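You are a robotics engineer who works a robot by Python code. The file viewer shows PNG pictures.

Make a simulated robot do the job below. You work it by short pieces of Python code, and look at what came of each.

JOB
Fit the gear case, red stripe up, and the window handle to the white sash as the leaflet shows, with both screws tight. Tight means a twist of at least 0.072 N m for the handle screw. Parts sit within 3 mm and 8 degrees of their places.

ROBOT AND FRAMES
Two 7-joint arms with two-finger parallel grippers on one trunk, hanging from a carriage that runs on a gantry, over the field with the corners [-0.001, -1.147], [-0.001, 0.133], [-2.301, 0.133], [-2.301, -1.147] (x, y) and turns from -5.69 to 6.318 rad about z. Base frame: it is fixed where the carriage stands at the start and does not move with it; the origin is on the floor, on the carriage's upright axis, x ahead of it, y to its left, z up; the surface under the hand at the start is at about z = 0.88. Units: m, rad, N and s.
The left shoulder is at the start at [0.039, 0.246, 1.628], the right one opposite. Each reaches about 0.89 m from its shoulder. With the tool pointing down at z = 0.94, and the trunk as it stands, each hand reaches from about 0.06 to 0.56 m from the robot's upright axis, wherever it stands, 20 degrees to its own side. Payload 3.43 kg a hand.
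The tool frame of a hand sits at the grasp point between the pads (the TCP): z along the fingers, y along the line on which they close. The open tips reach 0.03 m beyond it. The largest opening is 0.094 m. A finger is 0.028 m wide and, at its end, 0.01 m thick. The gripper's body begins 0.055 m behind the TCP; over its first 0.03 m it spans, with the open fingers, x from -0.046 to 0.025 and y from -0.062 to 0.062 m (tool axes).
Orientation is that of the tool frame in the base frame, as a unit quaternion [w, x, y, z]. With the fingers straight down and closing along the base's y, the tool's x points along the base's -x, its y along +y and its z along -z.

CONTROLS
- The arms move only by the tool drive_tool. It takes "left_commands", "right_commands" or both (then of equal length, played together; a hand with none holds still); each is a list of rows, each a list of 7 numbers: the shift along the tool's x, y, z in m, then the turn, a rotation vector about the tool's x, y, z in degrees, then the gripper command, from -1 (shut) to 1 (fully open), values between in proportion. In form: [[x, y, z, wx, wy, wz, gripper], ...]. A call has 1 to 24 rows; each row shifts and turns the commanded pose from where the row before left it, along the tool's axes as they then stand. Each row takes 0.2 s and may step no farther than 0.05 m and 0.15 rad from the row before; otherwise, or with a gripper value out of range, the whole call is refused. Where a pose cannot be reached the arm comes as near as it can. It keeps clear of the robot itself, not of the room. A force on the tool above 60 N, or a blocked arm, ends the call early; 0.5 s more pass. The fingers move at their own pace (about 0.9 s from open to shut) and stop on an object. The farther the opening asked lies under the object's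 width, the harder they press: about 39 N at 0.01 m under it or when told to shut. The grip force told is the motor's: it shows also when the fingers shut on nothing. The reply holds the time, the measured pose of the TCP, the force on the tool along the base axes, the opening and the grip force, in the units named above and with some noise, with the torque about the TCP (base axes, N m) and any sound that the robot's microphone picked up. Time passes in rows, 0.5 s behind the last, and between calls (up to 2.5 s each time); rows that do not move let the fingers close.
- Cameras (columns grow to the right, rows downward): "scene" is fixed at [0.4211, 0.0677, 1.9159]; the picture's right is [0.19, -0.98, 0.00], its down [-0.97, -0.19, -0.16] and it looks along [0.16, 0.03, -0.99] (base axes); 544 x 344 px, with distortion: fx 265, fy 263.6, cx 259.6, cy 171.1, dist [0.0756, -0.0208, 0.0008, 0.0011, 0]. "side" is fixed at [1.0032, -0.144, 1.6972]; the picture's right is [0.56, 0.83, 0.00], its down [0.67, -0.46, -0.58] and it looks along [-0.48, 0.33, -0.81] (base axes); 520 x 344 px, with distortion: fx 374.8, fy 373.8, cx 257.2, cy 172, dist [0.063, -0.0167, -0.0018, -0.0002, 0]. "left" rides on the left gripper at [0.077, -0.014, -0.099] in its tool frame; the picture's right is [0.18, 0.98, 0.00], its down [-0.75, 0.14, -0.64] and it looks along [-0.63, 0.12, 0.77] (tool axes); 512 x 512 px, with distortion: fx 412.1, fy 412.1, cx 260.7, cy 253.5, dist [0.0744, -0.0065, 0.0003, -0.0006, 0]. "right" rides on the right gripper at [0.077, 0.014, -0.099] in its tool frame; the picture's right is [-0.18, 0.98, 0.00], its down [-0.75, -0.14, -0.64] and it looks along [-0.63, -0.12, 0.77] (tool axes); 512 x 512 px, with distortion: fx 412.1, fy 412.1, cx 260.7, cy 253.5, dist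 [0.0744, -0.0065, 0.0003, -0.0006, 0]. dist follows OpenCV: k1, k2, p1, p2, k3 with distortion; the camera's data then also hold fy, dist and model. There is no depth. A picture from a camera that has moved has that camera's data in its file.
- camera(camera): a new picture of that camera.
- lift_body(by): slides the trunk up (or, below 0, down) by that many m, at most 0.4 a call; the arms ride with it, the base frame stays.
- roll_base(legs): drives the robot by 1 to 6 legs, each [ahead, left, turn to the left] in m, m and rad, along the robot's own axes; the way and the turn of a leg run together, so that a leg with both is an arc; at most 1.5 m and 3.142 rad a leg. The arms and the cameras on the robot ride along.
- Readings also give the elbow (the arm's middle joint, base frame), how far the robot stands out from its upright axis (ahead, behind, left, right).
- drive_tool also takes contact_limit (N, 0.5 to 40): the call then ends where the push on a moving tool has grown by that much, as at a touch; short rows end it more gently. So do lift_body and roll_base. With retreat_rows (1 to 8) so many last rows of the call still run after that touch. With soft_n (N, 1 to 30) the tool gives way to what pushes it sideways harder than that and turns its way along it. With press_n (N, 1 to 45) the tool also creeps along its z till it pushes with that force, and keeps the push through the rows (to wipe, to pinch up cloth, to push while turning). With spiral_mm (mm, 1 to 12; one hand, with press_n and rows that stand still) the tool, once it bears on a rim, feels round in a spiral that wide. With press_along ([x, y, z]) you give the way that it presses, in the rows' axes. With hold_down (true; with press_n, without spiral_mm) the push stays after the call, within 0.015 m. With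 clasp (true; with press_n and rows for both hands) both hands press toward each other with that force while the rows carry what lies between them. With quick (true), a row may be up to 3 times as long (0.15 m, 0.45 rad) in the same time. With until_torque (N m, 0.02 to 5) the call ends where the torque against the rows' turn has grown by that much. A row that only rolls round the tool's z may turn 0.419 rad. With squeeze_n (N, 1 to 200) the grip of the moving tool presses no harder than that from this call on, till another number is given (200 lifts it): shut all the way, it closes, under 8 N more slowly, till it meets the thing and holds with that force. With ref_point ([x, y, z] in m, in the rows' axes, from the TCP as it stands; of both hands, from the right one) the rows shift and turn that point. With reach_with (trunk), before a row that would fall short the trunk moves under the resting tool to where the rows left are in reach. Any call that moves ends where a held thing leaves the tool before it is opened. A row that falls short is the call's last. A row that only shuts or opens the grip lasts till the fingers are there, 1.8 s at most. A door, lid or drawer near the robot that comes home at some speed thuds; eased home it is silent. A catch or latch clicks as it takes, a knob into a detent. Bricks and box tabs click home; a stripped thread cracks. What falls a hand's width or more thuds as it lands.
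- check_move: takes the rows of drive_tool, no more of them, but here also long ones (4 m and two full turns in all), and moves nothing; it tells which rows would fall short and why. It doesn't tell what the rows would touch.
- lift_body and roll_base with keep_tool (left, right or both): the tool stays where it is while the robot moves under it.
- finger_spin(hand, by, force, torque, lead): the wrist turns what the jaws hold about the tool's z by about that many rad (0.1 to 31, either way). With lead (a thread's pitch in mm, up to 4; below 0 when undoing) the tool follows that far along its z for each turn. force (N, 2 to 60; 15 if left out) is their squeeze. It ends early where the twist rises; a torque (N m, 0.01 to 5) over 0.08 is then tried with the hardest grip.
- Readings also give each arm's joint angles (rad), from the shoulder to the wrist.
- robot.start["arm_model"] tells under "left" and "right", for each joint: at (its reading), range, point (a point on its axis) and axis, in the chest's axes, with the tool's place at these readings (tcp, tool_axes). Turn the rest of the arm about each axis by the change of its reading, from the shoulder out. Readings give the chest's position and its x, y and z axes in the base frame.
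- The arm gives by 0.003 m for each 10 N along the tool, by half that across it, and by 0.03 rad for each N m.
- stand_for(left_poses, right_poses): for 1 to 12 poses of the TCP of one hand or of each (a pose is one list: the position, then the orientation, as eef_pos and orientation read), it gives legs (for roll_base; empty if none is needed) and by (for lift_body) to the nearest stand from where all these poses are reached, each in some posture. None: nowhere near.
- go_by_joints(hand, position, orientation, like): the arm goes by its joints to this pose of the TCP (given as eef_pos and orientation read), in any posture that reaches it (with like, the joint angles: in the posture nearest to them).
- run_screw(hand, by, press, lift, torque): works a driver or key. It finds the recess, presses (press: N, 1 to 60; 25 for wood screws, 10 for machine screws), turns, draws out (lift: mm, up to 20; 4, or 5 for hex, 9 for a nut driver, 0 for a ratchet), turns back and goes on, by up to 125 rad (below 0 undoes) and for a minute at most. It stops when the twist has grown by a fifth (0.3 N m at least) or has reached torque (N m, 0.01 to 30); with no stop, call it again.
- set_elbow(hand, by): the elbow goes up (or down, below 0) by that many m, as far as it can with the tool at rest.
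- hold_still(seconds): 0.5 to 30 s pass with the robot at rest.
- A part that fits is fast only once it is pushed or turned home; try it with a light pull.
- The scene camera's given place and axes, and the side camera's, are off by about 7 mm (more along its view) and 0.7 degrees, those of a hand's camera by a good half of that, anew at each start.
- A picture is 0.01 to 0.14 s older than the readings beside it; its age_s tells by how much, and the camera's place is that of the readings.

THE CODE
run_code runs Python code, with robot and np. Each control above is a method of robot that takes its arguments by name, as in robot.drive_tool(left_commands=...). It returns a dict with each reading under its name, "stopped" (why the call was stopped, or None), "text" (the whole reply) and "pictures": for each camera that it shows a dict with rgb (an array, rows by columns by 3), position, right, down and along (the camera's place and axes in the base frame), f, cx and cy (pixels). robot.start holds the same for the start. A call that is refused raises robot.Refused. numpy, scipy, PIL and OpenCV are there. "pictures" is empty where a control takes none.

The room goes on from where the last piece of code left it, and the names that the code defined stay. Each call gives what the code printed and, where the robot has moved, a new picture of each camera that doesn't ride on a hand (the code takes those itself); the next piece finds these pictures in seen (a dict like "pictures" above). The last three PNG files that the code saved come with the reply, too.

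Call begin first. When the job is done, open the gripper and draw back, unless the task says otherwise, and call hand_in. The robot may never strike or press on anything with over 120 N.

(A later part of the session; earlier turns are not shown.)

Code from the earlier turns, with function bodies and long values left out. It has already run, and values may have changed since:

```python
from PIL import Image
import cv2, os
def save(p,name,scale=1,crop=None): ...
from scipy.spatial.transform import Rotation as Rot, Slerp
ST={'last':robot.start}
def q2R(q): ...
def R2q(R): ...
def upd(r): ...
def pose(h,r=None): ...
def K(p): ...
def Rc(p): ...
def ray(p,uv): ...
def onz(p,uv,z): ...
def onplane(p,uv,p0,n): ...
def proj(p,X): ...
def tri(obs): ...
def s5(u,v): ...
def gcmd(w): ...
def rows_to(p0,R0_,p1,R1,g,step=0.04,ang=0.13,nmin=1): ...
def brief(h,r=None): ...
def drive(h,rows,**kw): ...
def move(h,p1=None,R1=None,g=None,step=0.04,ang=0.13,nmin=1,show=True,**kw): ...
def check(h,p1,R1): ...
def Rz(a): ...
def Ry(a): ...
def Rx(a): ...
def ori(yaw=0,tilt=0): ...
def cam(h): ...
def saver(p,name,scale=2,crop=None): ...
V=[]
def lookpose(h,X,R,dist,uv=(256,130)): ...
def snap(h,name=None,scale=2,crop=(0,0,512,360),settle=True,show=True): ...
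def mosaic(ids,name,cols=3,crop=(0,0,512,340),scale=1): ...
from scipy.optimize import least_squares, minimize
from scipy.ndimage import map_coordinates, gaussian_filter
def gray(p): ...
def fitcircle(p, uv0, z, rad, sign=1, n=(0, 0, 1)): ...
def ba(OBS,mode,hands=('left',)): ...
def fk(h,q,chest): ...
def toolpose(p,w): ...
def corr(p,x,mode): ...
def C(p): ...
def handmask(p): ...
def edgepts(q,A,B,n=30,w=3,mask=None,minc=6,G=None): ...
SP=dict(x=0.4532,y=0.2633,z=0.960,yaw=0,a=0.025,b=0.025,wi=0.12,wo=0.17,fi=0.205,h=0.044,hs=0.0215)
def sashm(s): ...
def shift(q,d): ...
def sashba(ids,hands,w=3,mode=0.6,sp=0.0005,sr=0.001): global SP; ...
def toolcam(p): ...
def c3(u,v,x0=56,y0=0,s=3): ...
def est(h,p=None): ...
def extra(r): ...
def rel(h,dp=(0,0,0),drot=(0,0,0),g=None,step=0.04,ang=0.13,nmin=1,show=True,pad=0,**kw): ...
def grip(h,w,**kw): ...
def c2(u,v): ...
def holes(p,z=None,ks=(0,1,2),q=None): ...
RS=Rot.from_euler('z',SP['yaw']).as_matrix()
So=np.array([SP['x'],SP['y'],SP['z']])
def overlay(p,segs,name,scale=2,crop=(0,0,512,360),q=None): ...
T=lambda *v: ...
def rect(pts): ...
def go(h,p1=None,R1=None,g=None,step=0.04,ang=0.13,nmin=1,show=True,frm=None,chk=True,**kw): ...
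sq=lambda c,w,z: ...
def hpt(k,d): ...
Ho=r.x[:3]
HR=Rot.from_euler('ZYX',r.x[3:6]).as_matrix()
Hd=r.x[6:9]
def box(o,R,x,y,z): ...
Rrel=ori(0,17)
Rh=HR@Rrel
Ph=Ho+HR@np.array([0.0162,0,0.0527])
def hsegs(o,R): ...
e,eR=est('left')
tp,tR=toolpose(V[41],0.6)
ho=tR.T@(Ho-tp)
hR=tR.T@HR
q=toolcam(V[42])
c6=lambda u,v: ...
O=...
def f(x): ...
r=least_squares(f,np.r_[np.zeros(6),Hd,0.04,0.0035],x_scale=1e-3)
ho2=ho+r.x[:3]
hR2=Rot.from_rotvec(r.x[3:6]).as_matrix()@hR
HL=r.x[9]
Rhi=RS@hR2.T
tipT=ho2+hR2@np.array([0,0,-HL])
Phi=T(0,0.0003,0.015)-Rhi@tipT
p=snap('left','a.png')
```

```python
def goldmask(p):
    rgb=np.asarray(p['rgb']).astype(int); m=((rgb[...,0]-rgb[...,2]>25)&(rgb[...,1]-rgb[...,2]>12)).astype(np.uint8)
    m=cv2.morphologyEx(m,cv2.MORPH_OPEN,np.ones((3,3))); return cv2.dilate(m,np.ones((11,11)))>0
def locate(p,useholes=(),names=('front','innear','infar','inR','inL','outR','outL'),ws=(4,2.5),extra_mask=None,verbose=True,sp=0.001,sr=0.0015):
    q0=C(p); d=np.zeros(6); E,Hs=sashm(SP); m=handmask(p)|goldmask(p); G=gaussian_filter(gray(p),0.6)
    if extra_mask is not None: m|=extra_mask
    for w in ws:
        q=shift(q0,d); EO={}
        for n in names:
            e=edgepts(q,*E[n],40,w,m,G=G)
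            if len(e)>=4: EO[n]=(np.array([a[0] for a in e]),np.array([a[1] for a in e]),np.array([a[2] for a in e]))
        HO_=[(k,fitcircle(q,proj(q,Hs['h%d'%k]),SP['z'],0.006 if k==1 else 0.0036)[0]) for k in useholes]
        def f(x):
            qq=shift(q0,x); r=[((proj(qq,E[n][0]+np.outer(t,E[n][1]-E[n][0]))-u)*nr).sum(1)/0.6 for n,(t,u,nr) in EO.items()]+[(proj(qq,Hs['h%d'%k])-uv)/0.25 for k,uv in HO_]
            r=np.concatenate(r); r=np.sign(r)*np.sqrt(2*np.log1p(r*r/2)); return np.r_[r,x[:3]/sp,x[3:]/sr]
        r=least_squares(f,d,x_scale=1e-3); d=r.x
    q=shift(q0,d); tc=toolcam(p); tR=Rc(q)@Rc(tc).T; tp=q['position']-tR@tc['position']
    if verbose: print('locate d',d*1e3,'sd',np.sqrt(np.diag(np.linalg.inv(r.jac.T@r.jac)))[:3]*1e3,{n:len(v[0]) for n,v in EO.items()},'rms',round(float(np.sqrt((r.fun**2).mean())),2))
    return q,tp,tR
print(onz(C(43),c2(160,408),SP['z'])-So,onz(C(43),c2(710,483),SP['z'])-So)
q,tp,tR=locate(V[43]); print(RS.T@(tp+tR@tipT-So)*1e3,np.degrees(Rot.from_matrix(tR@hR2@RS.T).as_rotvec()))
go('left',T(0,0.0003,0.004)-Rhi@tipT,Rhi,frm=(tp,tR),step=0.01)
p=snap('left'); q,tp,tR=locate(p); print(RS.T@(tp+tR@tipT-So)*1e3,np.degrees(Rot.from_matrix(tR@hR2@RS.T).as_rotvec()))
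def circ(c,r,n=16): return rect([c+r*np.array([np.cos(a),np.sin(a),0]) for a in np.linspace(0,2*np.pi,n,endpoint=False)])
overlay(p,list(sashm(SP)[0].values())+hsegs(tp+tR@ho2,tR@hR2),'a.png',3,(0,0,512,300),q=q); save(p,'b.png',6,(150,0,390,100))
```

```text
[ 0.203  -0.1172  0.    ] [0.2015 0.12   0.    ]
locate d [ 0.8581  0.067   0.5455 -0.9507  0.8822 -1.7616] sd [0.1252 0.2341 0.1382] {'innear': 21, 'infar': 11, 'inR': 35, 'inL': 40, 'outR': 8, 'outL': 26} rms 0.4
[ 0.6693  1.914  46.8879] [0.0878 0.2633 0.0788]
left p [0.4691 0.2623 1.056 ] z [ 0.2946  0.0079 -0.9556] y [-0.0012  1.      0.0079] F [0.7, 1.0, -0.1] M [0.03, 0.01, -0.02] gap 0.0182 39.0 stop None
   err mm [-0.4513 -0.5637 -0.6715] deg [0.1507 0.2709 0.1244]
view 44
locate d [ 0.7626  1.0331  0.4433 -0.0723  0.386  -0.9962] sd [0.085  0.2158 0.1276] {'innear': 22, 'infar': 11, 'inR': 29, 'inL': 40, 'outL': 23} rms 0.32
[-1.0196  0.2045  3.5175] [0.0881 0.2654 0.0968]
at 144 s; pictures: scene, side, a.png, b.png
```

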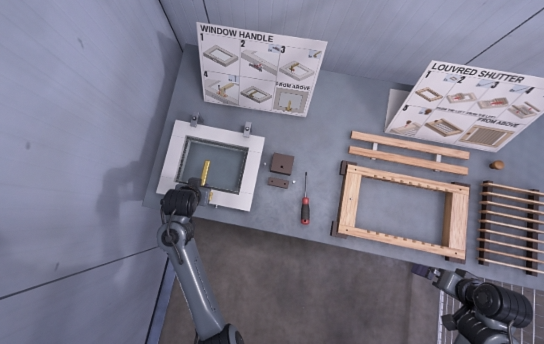

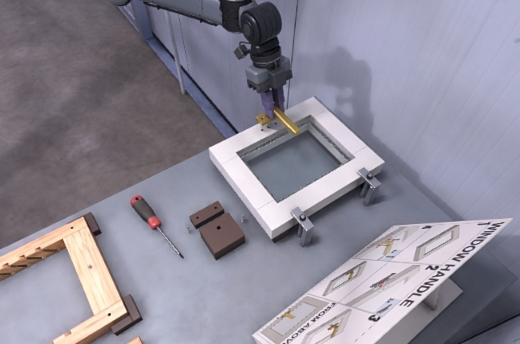

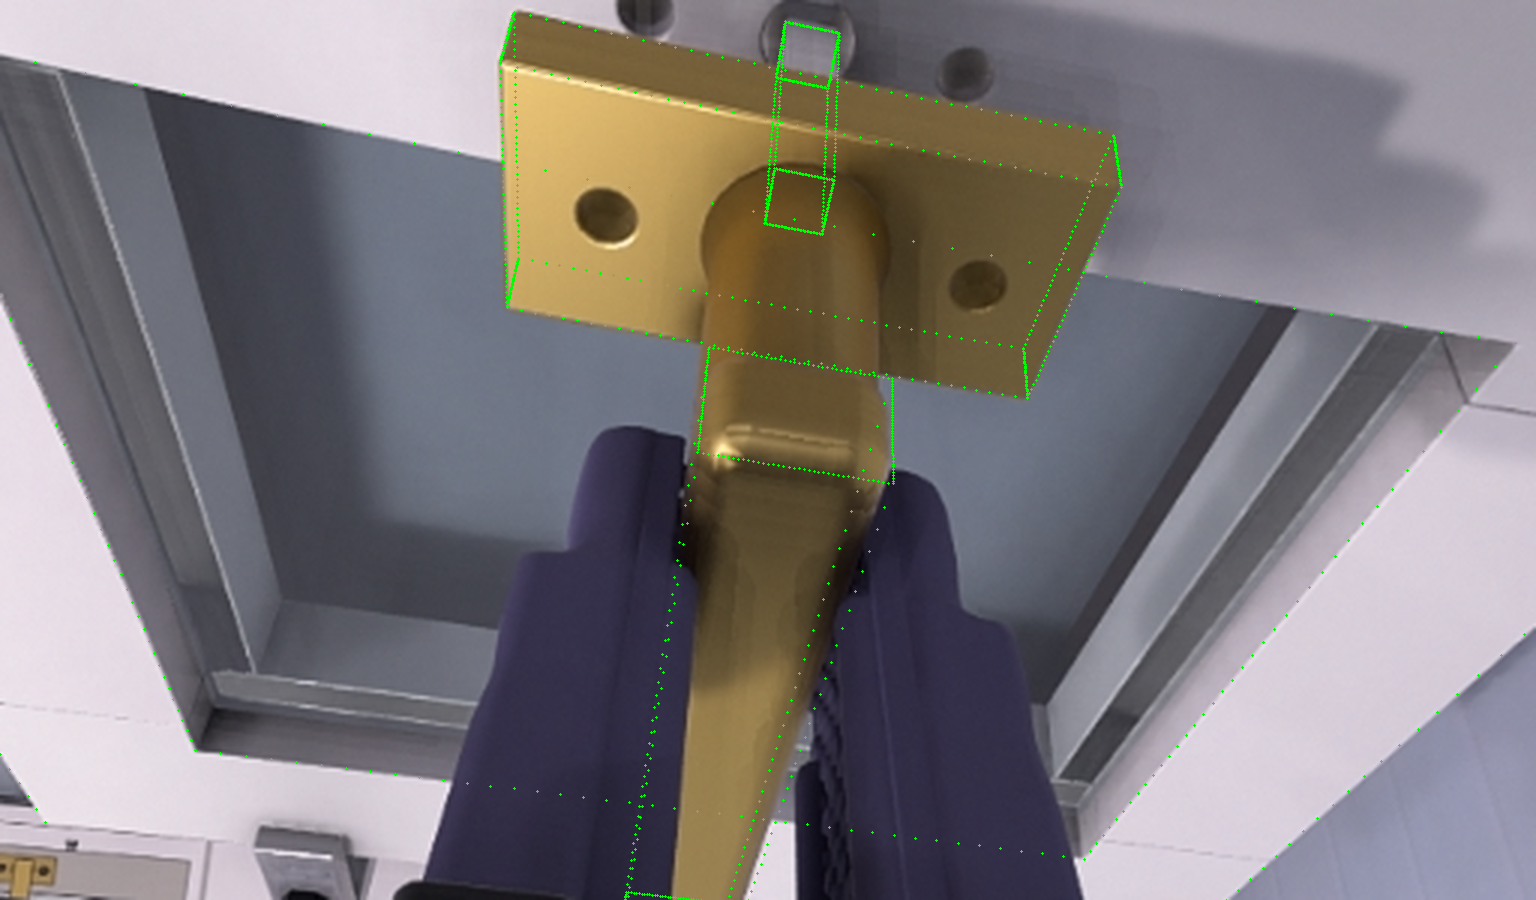

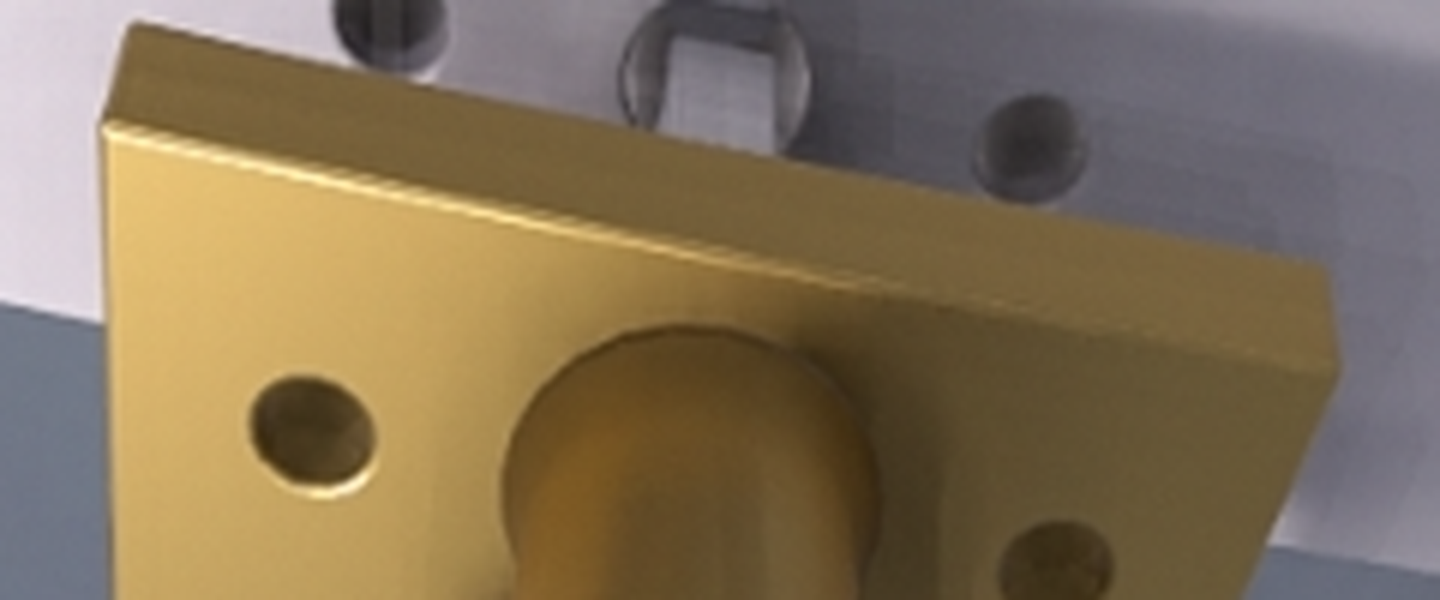

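```python
def hstate(p):
    q,tp,tR=locate(p); t=RS.T@(tp+tR@tipT-So); print('tip',t*1e3,'rot',np.degrees(Rot.from_matrix(tR@hR2@RS.T).as_rotvec()),'F',ST['last']['left_mean force'],ST['last']['left_moment']); return q,tp,tR,t
rel('left',[0.0010,0.0001,-0.002],step=0.003)
rel('left',[0,0,-0.015],step=0.003,contact_limit=4)
p=snap('left'); q,tp,tR,t=hstate(p)
overlay(p,list(sashm(SP)[0].values())+hsegs(tp+tR@ho2,tR@hR2),'a.png',3,(0,0,512,300),q=q)
```

```text
left p [0.4695 0.2618 1.0551] z [ 0.2946  0.0079 -0.9556] y [-0.0012  1.      0.0079] F [-0.5, -0.2, -1.0] M [0.04, 0.03, 0.0] gap 0.0182 38.9 stop None
left p [0.469  0.2614 1.0384] z [ 0.2946  0.0079 -0.9556] y [-0.0012  1.      0.0079] F [0.3, 0.1, -1.4] M [-0.01, -0.01, -0.02] gap 0.0182 38.7 stop None
view 45
locate d [ 0.0745  1.2847  0.5346 -0.3579  0.9766 -0.9441] sd [0.0811 0.2138 0.1285] {'innear': 21, 'infar': 11, 'inR': 25, 'inL': 38, 'outL': 22} rms 0.32
tip [  0.188    0.0322 -13.5293] rot [0.0871 0.2663 0.0907] F [0.62, 0.35, -1.0] [-0.01, 0.04, 0.03]
at 147 s; pictures: scene, side, a.png
```

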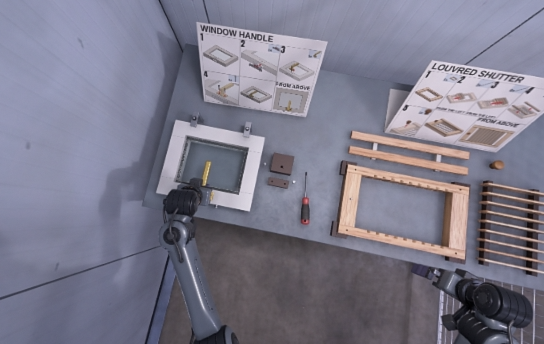

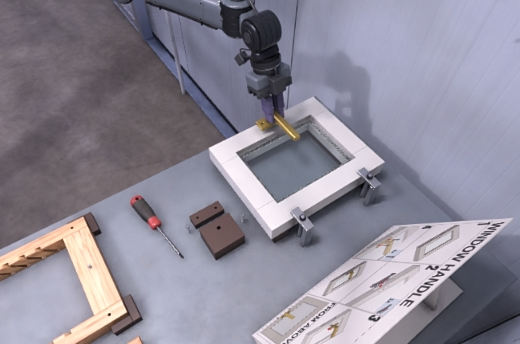

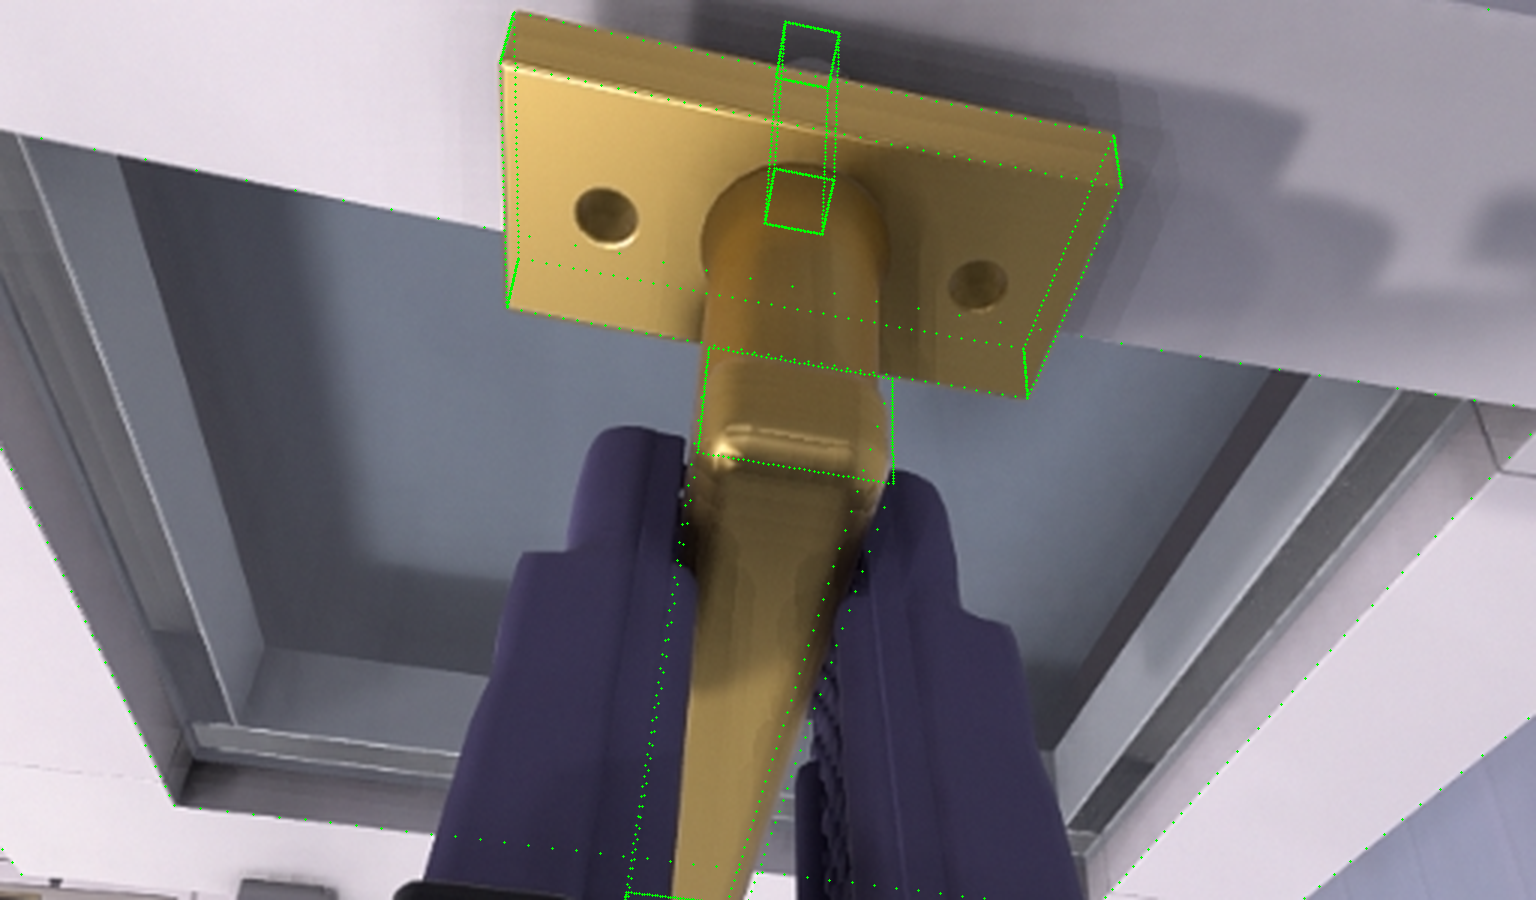

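```python
rel('left',[-0.0001,0.0003,-0.020],step=0.001,contact_limit=4)
p=snap('left'); q,tp,tR,t=hstate(p)
overlay(p,list(sashm(SP)[0].values())+hsegs(tp+tR@ho2,tR@hR2),'a.png',3,(0,0,512,300),q=q)
```

```text
>> stopped in row 20 (left hand): the force on the tool changed by as much as was asked; the commanded pose now lies on the row's line, as far along as the tool got
left p [0.4682 0.2638 1.0211] z [ 0.2946  0.0059 -0.9556] y [-0.0009  1.      0.0059] F [-0.7, -0.2, 0.7] M [-0.03, 0.01, 0.03] gap 0.0182 38.9 stop stopped in row 20 (left hand): the force on the tool changed by as much as was asked; the commanded pose now lies on the row's line, as far along as the tool got
view 46
locate d [ 0.7316 -0.0232 -0.1041 -1.099   0.143  -1.3771] sd [0.0679 0.2208 0.1269] {'front': 6, 'innear': 21, 'infar': 12, 'inR': 21, 'inL': 37, 'outL': 16} rms 0.35
tip [ -0.4742  -0.0277 -30.4133] rot [0.0087 0.2768 0.0527] F [-0.21, 0.12, 0.49] [-0.04, -0.02, 0.02]
at 152 s; pictures: scene, side, a.png
```

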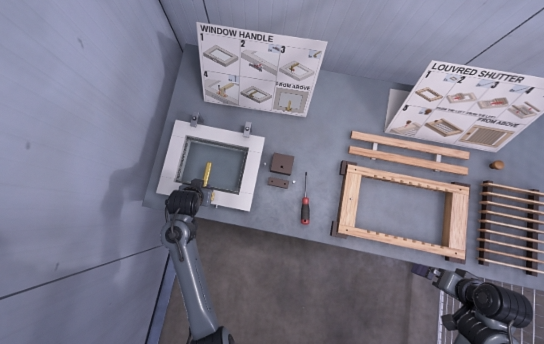

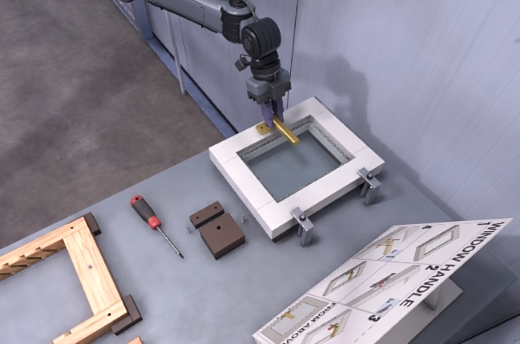

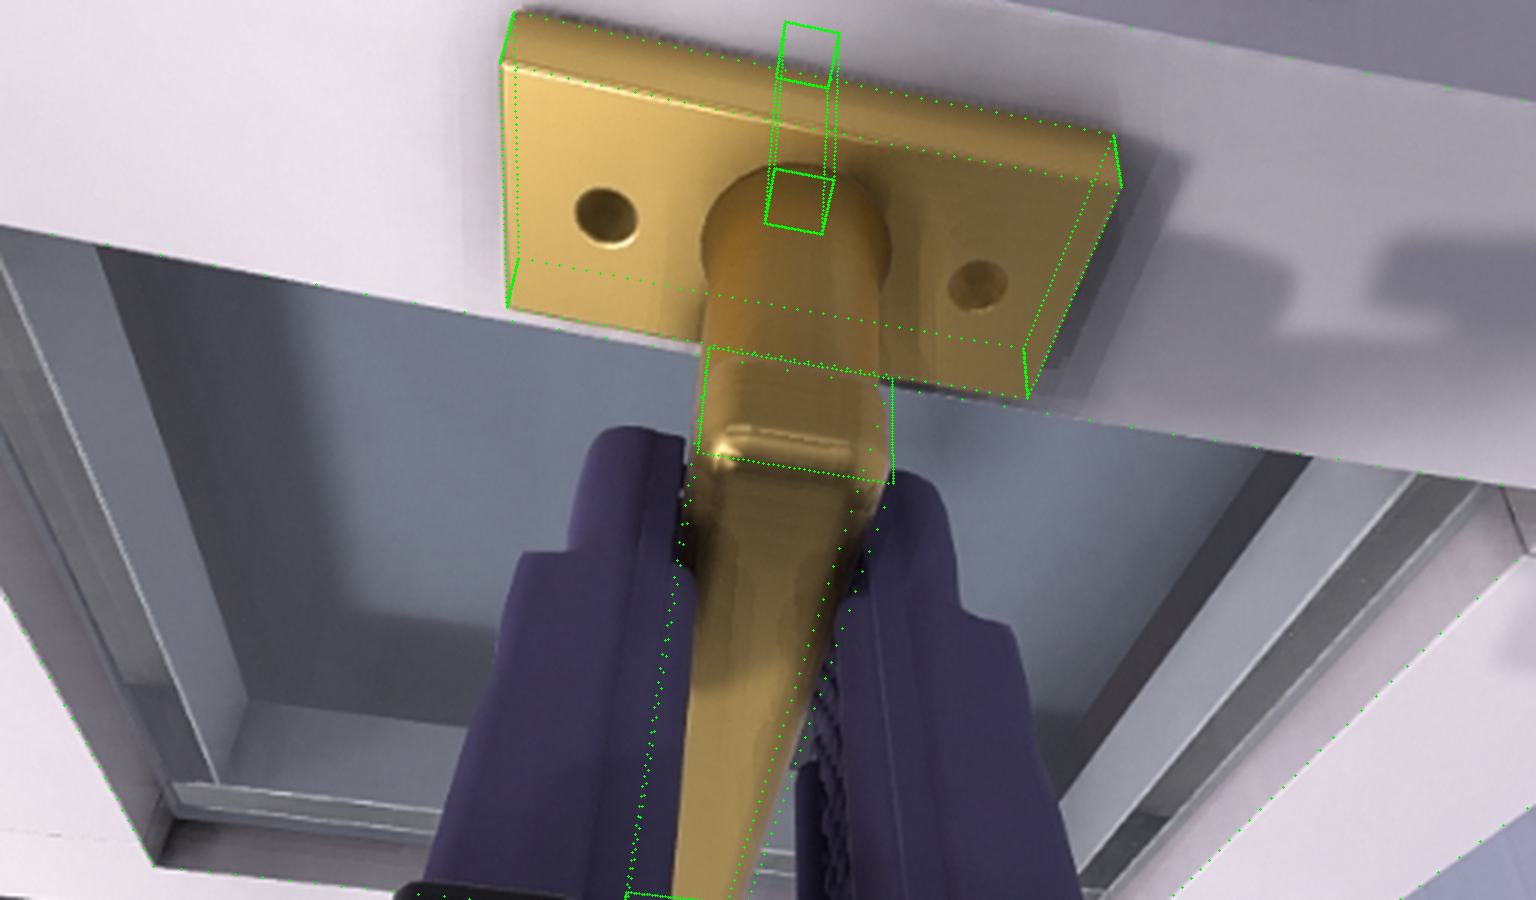

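```python
rel('left',[0,0,-0.003],step=0.0005,contact_limit=8)
p=snap('left'); q,tp,tR,t=hstate(p)
save(p,'a.png',6,(150,0,390,150))
```

```text
left p [0.4699 0.2623 1.0214] z [ 0.2946  0.0011 -0.9556] y [0.0056 1.     0.0029] F [-1.0, -2.6, 5.4] M [-0.17, 0.08, -0.02] gap 0.0182 39.0 stop None
view 47
locate d [-0.3006  0.496   0.5813 -1.5396  1.0831 -0.5678] sd [0.0677 0.2198 0.126 ] {'front': 5, 'innear': 21, 'infar': 12, 'inR': 22, 'inL': 36, 'outL': 16} rms 0.34
tip [ -0.0152   0.0374 -30.5719] rot [-0.158   0.4467 -0.4492] F [-1.81, -0.8, 7.01] [-0.08, 0.19, 0.02]
at 154 s; pictures: scene, side, a.png
```

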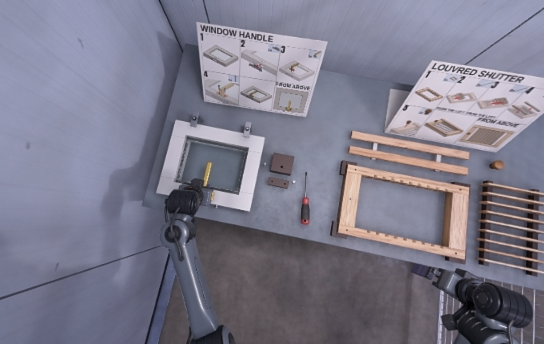

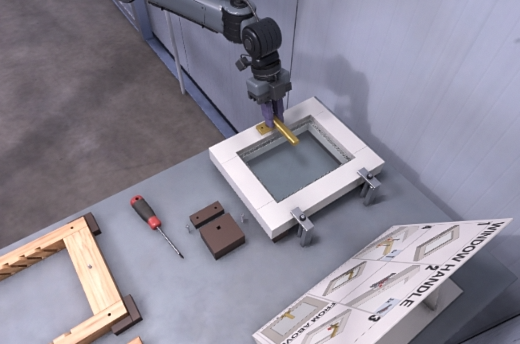

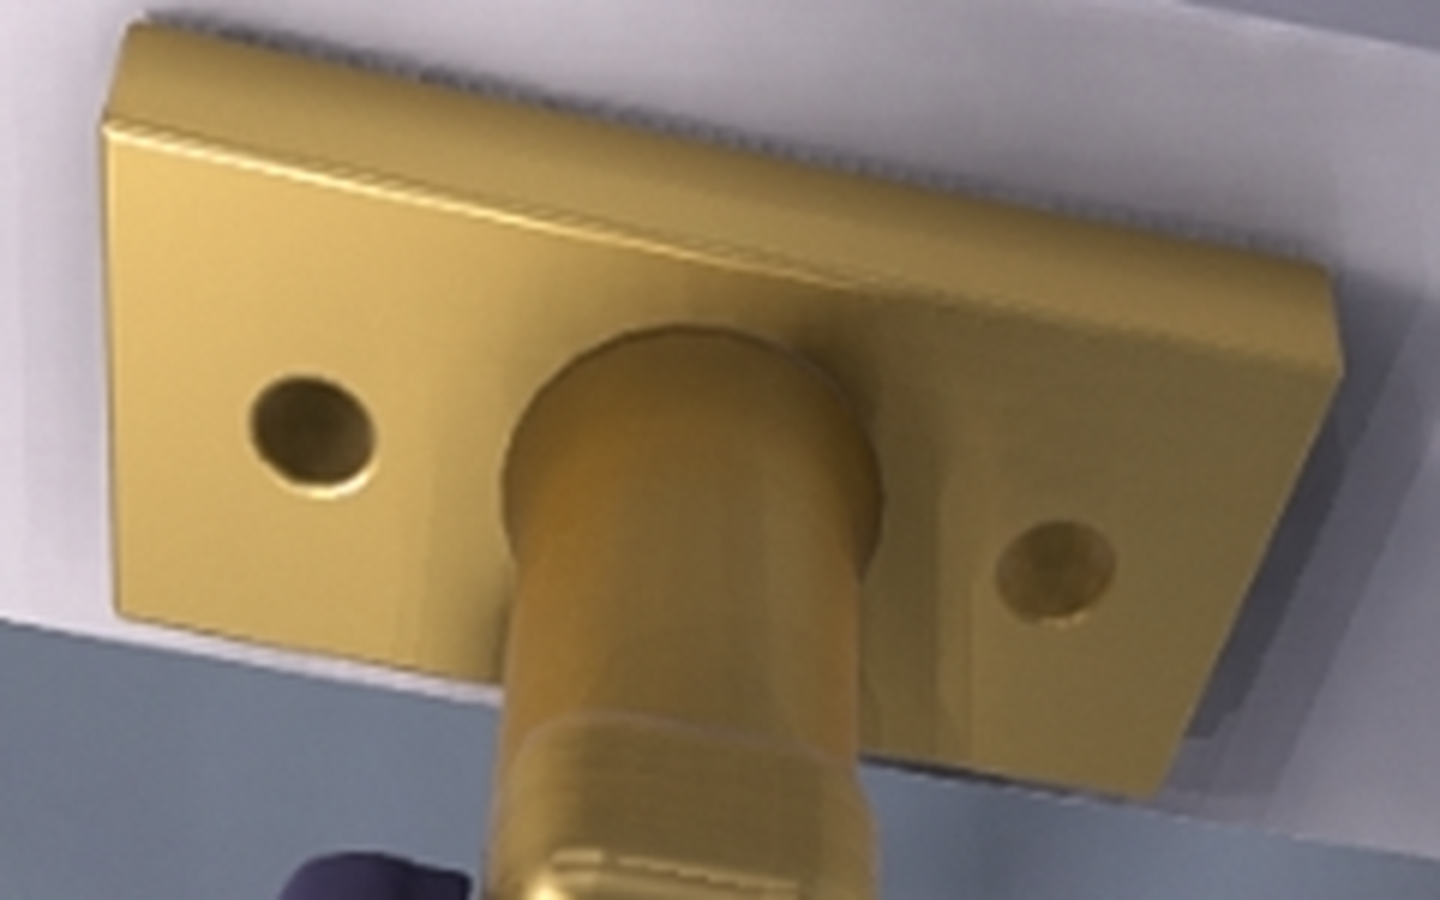

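```python
rel('left',[0,0,0.0022],step=0.001,pad=3); print(ST['last']['left_mean force'])
grip('left',0.04)
e,eR=est('left'); rel('left',-0.04*eR[:,2],step=0.008)
R=ori(0,30); P=lookpose('left',T(0,0,0.005),R,0.19,(256,100)); print(P)
go('left',[0.42,0.263,1.06],ori(0,25),g=1)
go('left',P,R,step=0.02)
p=snap('left'); q,tp,tR=locate(p,names=('front','innear','inR','inL','bot'))
overlay(p,list(sashm(SP)[0].values())+hsegs(T(0,0,0.0096),RS),'a.png',3,(0,0,512,300),q=q); save(p,'b.png',6,(140,30,380,190))
```

```text
left p [0.4698 0.2623 1.0215] z [ 0.2946  0.005  -0.9556] y [0.005  1.     0.0068] F [0.2, 0.5, 0.5] M [-0.06, -0.01, 0.03] gap 0.0182 39.1 stop None
[-0.33, 0.18, 0.68]
left p [0.4698 0.2612 1.0212] z [ 0.2946  0.0031 -0.9556] y [0.0053 1.     0.0048] F [0.2, -0.7, 0.6] M [0.01, 0.01, 0.0] gap 0.0403 0.1 stop None
left p [0.458  0.2617 1.058 ] z [ 0.2965  0.005  -0.955 ] y [0.005  1.     0.0068] F [-0.8, 0.8, 0.1] M [-0.03, -0.01, 0.01] gap 0.0403 0.0 stop None
[0.4256 0.2677 1.0404]
left p [0.4207 0.2626 1.0608] z [ 0.4273  0.0009 -0.9041] y [-0.0039  1.     -0.0009] F [0.2, -0.2, -0.2] M [-0.01, 0.0, 0.0] gap 0.0939 0.0 stop None
   err mm [-0.4954 -0.0212  0.5196] deg [-0.1089 -0.2566  0.2061]
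left p [0.4271 0.267  1.0402] z [ 0.4986 -0.0059 -0.8668] y [ 0.0088  1.     -0.0018] F [0.5, 0.6, 0.0] M [0.01, -0.01, 0.0] gap 0.0939 0.1 stop None
   err mm [ 0.2044 -0.5132 -0.1367] deg [-0.1327  0.1081 -0.4147]
view 48
locate d [1.1229 0.9    0.2702 0.9241 0.1727 0.3795] sd [0.1219 0.2995 0.1785] {'front': 17, 'innear': 24, 'inR': 9, 'inL': 15} rms 0.43
at 160 s; pictures: scene, side, a.png, b.png
```

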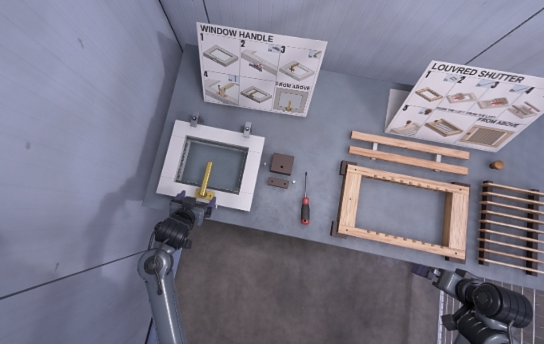

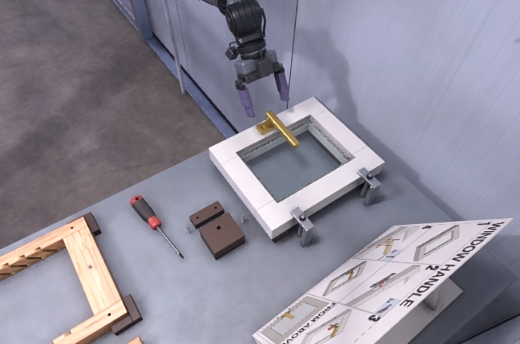

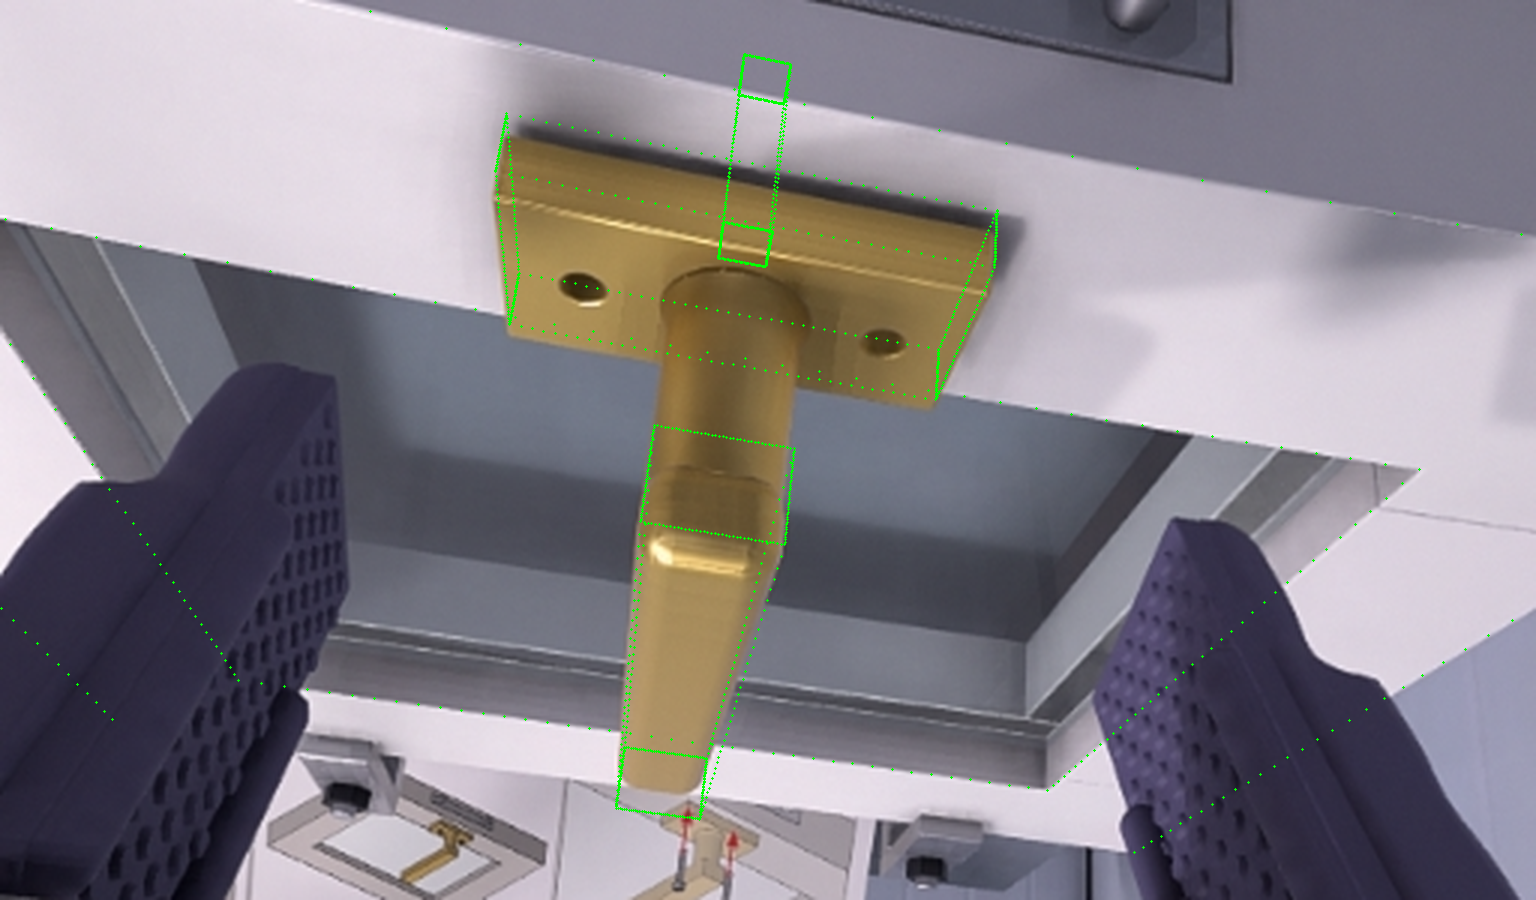

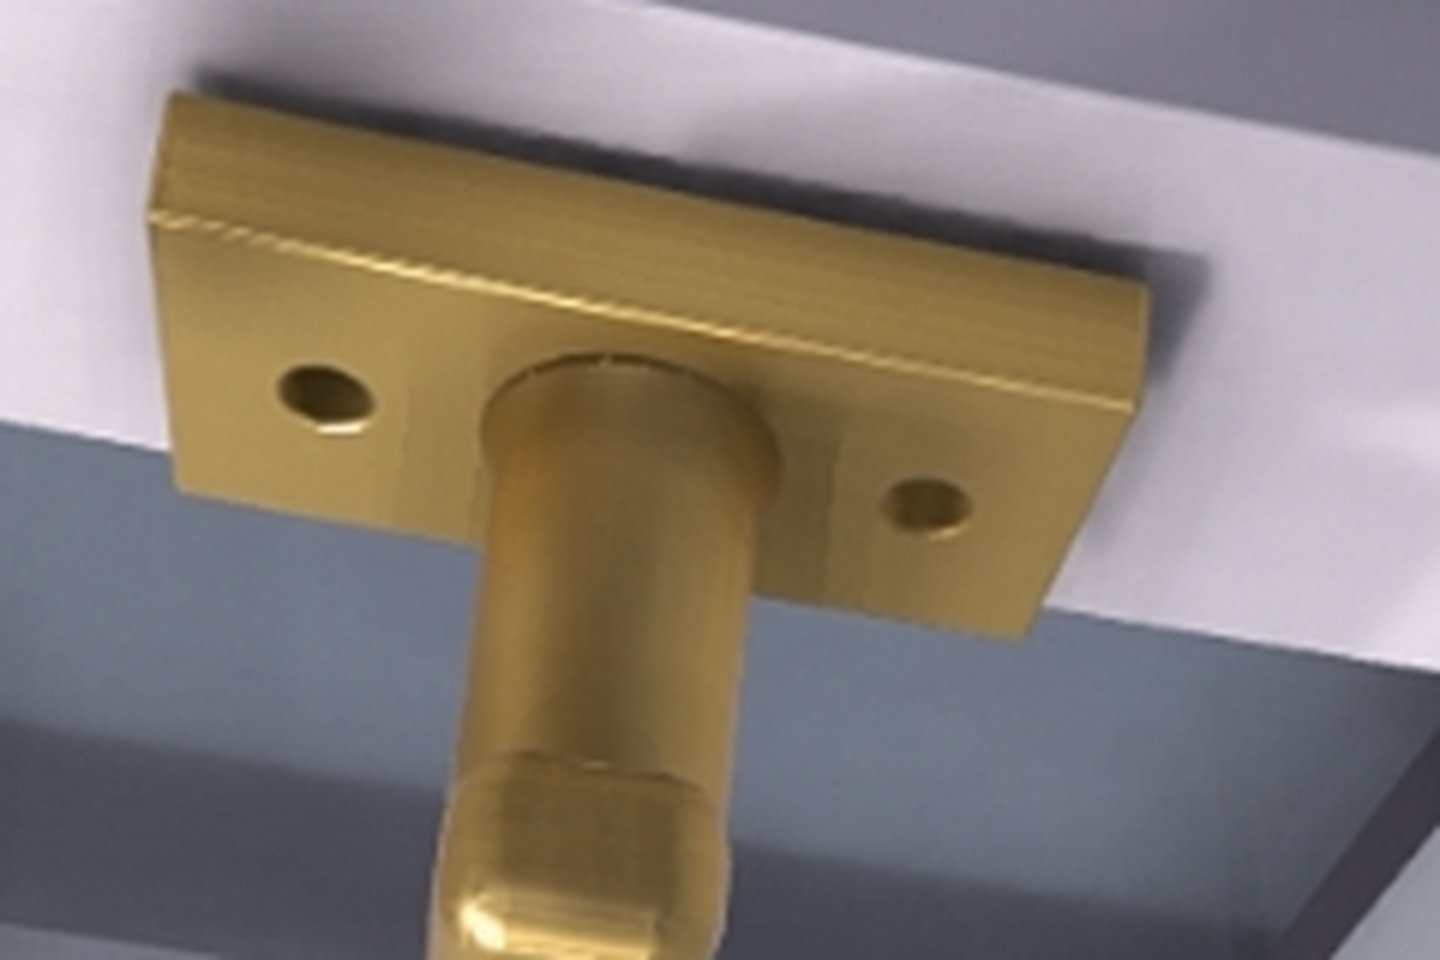

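```python
go('left',[0.42,0.24,1.08],ori(0,20))
go('left',[0.52,0.03,1.08],ori(0,10))
n0=len(V)
Sc=np.array([0.595,0.02,0.90])
for k,(X,y,t,d,uv) in enumerate([([0.619,0.075,0.90],0,15,0.24,(256,120)),([0.57,-0.04,0.90],0,20,0.18,(256,100)),([0.57,-0.04,0.90],80,5,0.18,(256,100)),([0.619,0.075,0.90],90,0,0.21,(256,60))]):
    R=ori(y,t); P=lookpose('left',X,R,d,uv); print(P)
    try: go('left',P,R)
    except RuntimeError as e: print('skip',e); continue
    p=snap('left')
def crops(items,name,size=100,scale=6):
    ims=[]
    for i,X in items:
        u=proj(C(i),X); x0=int(u[0]-size/2); y0=int(u[1]-size/2); print(i,'origin',x0,y0)
        ims.append(Image.fromarray(V[i]['rgb']).crop((x0,y0,x0+size,y0+size)).resize((size*scale,size*scale),Image.LANCZOS))
    M=Image.new('RGB',(size*scale*len(ims),size*scale))
    for k,im in enumerate(ims): M.paste(im,(k*size*scale,0))
    M.save(name)
mosaic(range(n0,len(V)),'a.png',2,scale=1.5)
```

```text
left p [0.4209 0.2404 1.0798] z [ 0.3426  0.0073 -0.9395] y [-0.0089  1.      0.0045] F [-0.2, 0.7, 0.2] M [0.0, -0.04, -0.01] gap 0.0939 0.0 stop None
   err mm [ 0.4738  0.4158 -0.7315] deg [0.2468 0.0351 0.5116]
left p [0.5194 0.0297 1.0815] z [ 0.1753  0.     -0.9845] y [0. 1. 0.] F [0.0, 0.6, -1.1] M [-0.02, 0.0, -0.01] gap 0.0939 0.1 stop None
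   err mm [-0.6933 -0.05    1.2286] deg [ 0.0345 -0.0979  0.0489]
[0.5755 0.0751 1.0162]
left p [0.577  0.0735 1.0164] z [ 0.2577 -0.0037 -0.9662] y [-0.0015  1.     -0.0042] F [-0.7, -0.4, 0.0] M [0.03, -0.03, 0.0] gap 0.0939 0.0 stop None
   err mm [-0.0033 -0.6475 -0.2314] deg [-0.2408  0.0574  0.059 ]
view 49
[ 0.5623 -0.0351  0.9723]
left p [ 0.5623 -0.0363  0.9723] z [ 0.3408  0.0092 -0.9401] y [0.0022 0.9999 0.0105] F [-0.1, 0.3, -0.4] M [0.0, 0.02, 0.0] gap 0.0939 0.0 stop None
   err mm [-1.3591 -0.7872 -0.1368] deg [ 0.5501  0.1269 -0.1348]
view 50
[ 0.5672 -0.0281  0.9719]
left p [ 0.5684 -0.0274  0.971 ] z [ 0.0184  0.0806 -0.9966] y [-0.9846  0.1749 -0.0041] F [0.2, 0.1, -0.4] M [0.03, 0.0, -0.01] gap 0.0939 0.1 stop None
   err mm [ 1.6129  0.062  -1.281 ] deg [-0.344  -0.1716  0.0012]
view 51
[0.6127 0.0988 1.004 ]
left p [0.6129 0.0985 1.0043] z [-0.0028 -0.0028 -1.    ] y [-1.     -0.0028  0.0028] F [-0.1, -0.7, 0.4] M [0.01, -0.04, 0.03] gap 0.0939 0.1 stop None
   err mm [0.1911 0.2135 0.4674] deg [-0.2644  0.1478  0.1964]
view 52
at 170 s; pictures: scene, side, a.png
```

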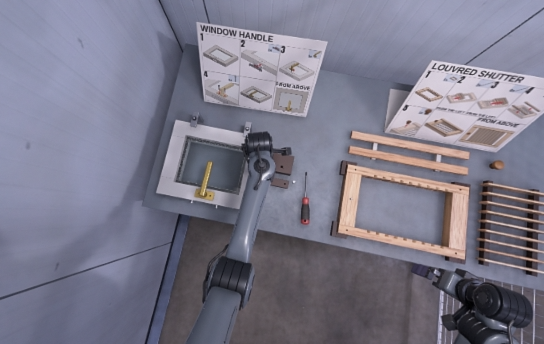

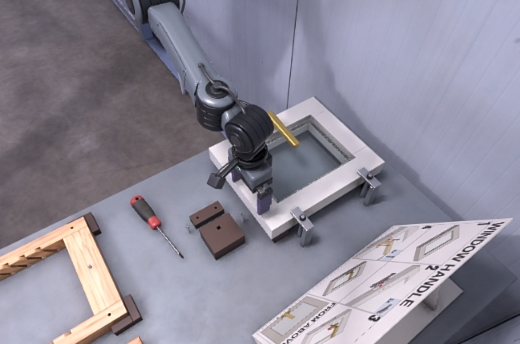

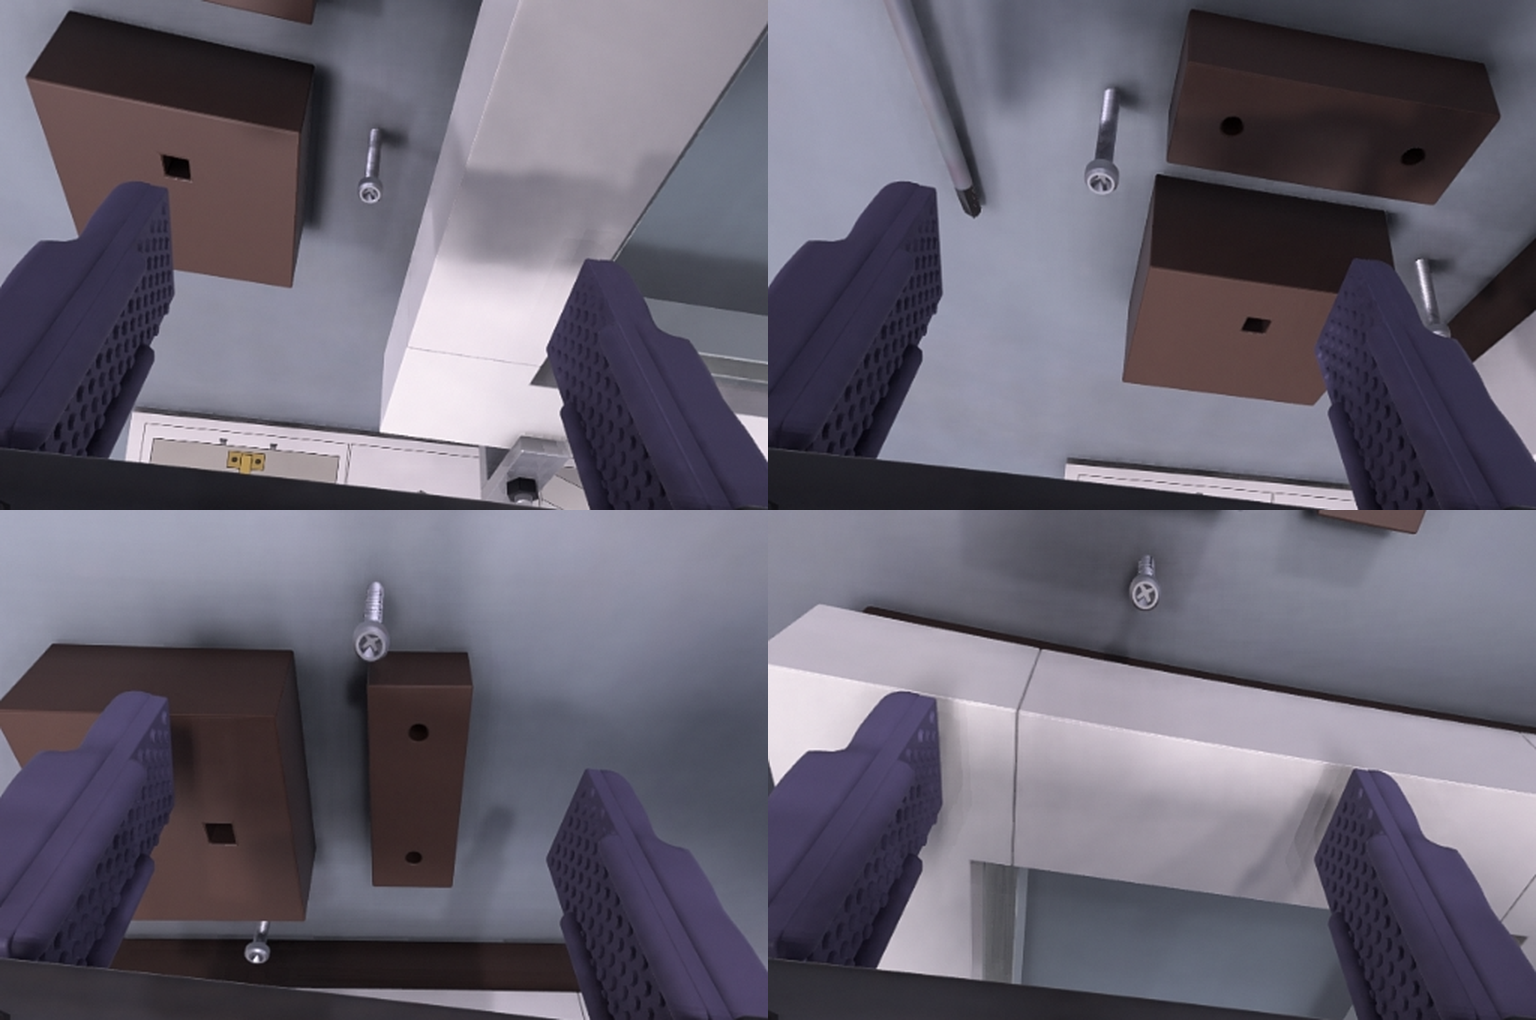

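```python
crops([(50,[0.57,-0.043,0.899]),(51,[0.57,-0.043,0.899])],'a.png',100,7)
crops([(49,[0.619,0.075,0.899]),(52,[0.619,0.075,0.899])],'b.png',100,7)
```

```text
50 origin 188 43
51 origin 200 34
49 origin 200 61
52 origin 198 -1
at 170 s; pictures: a.png, b.png
```

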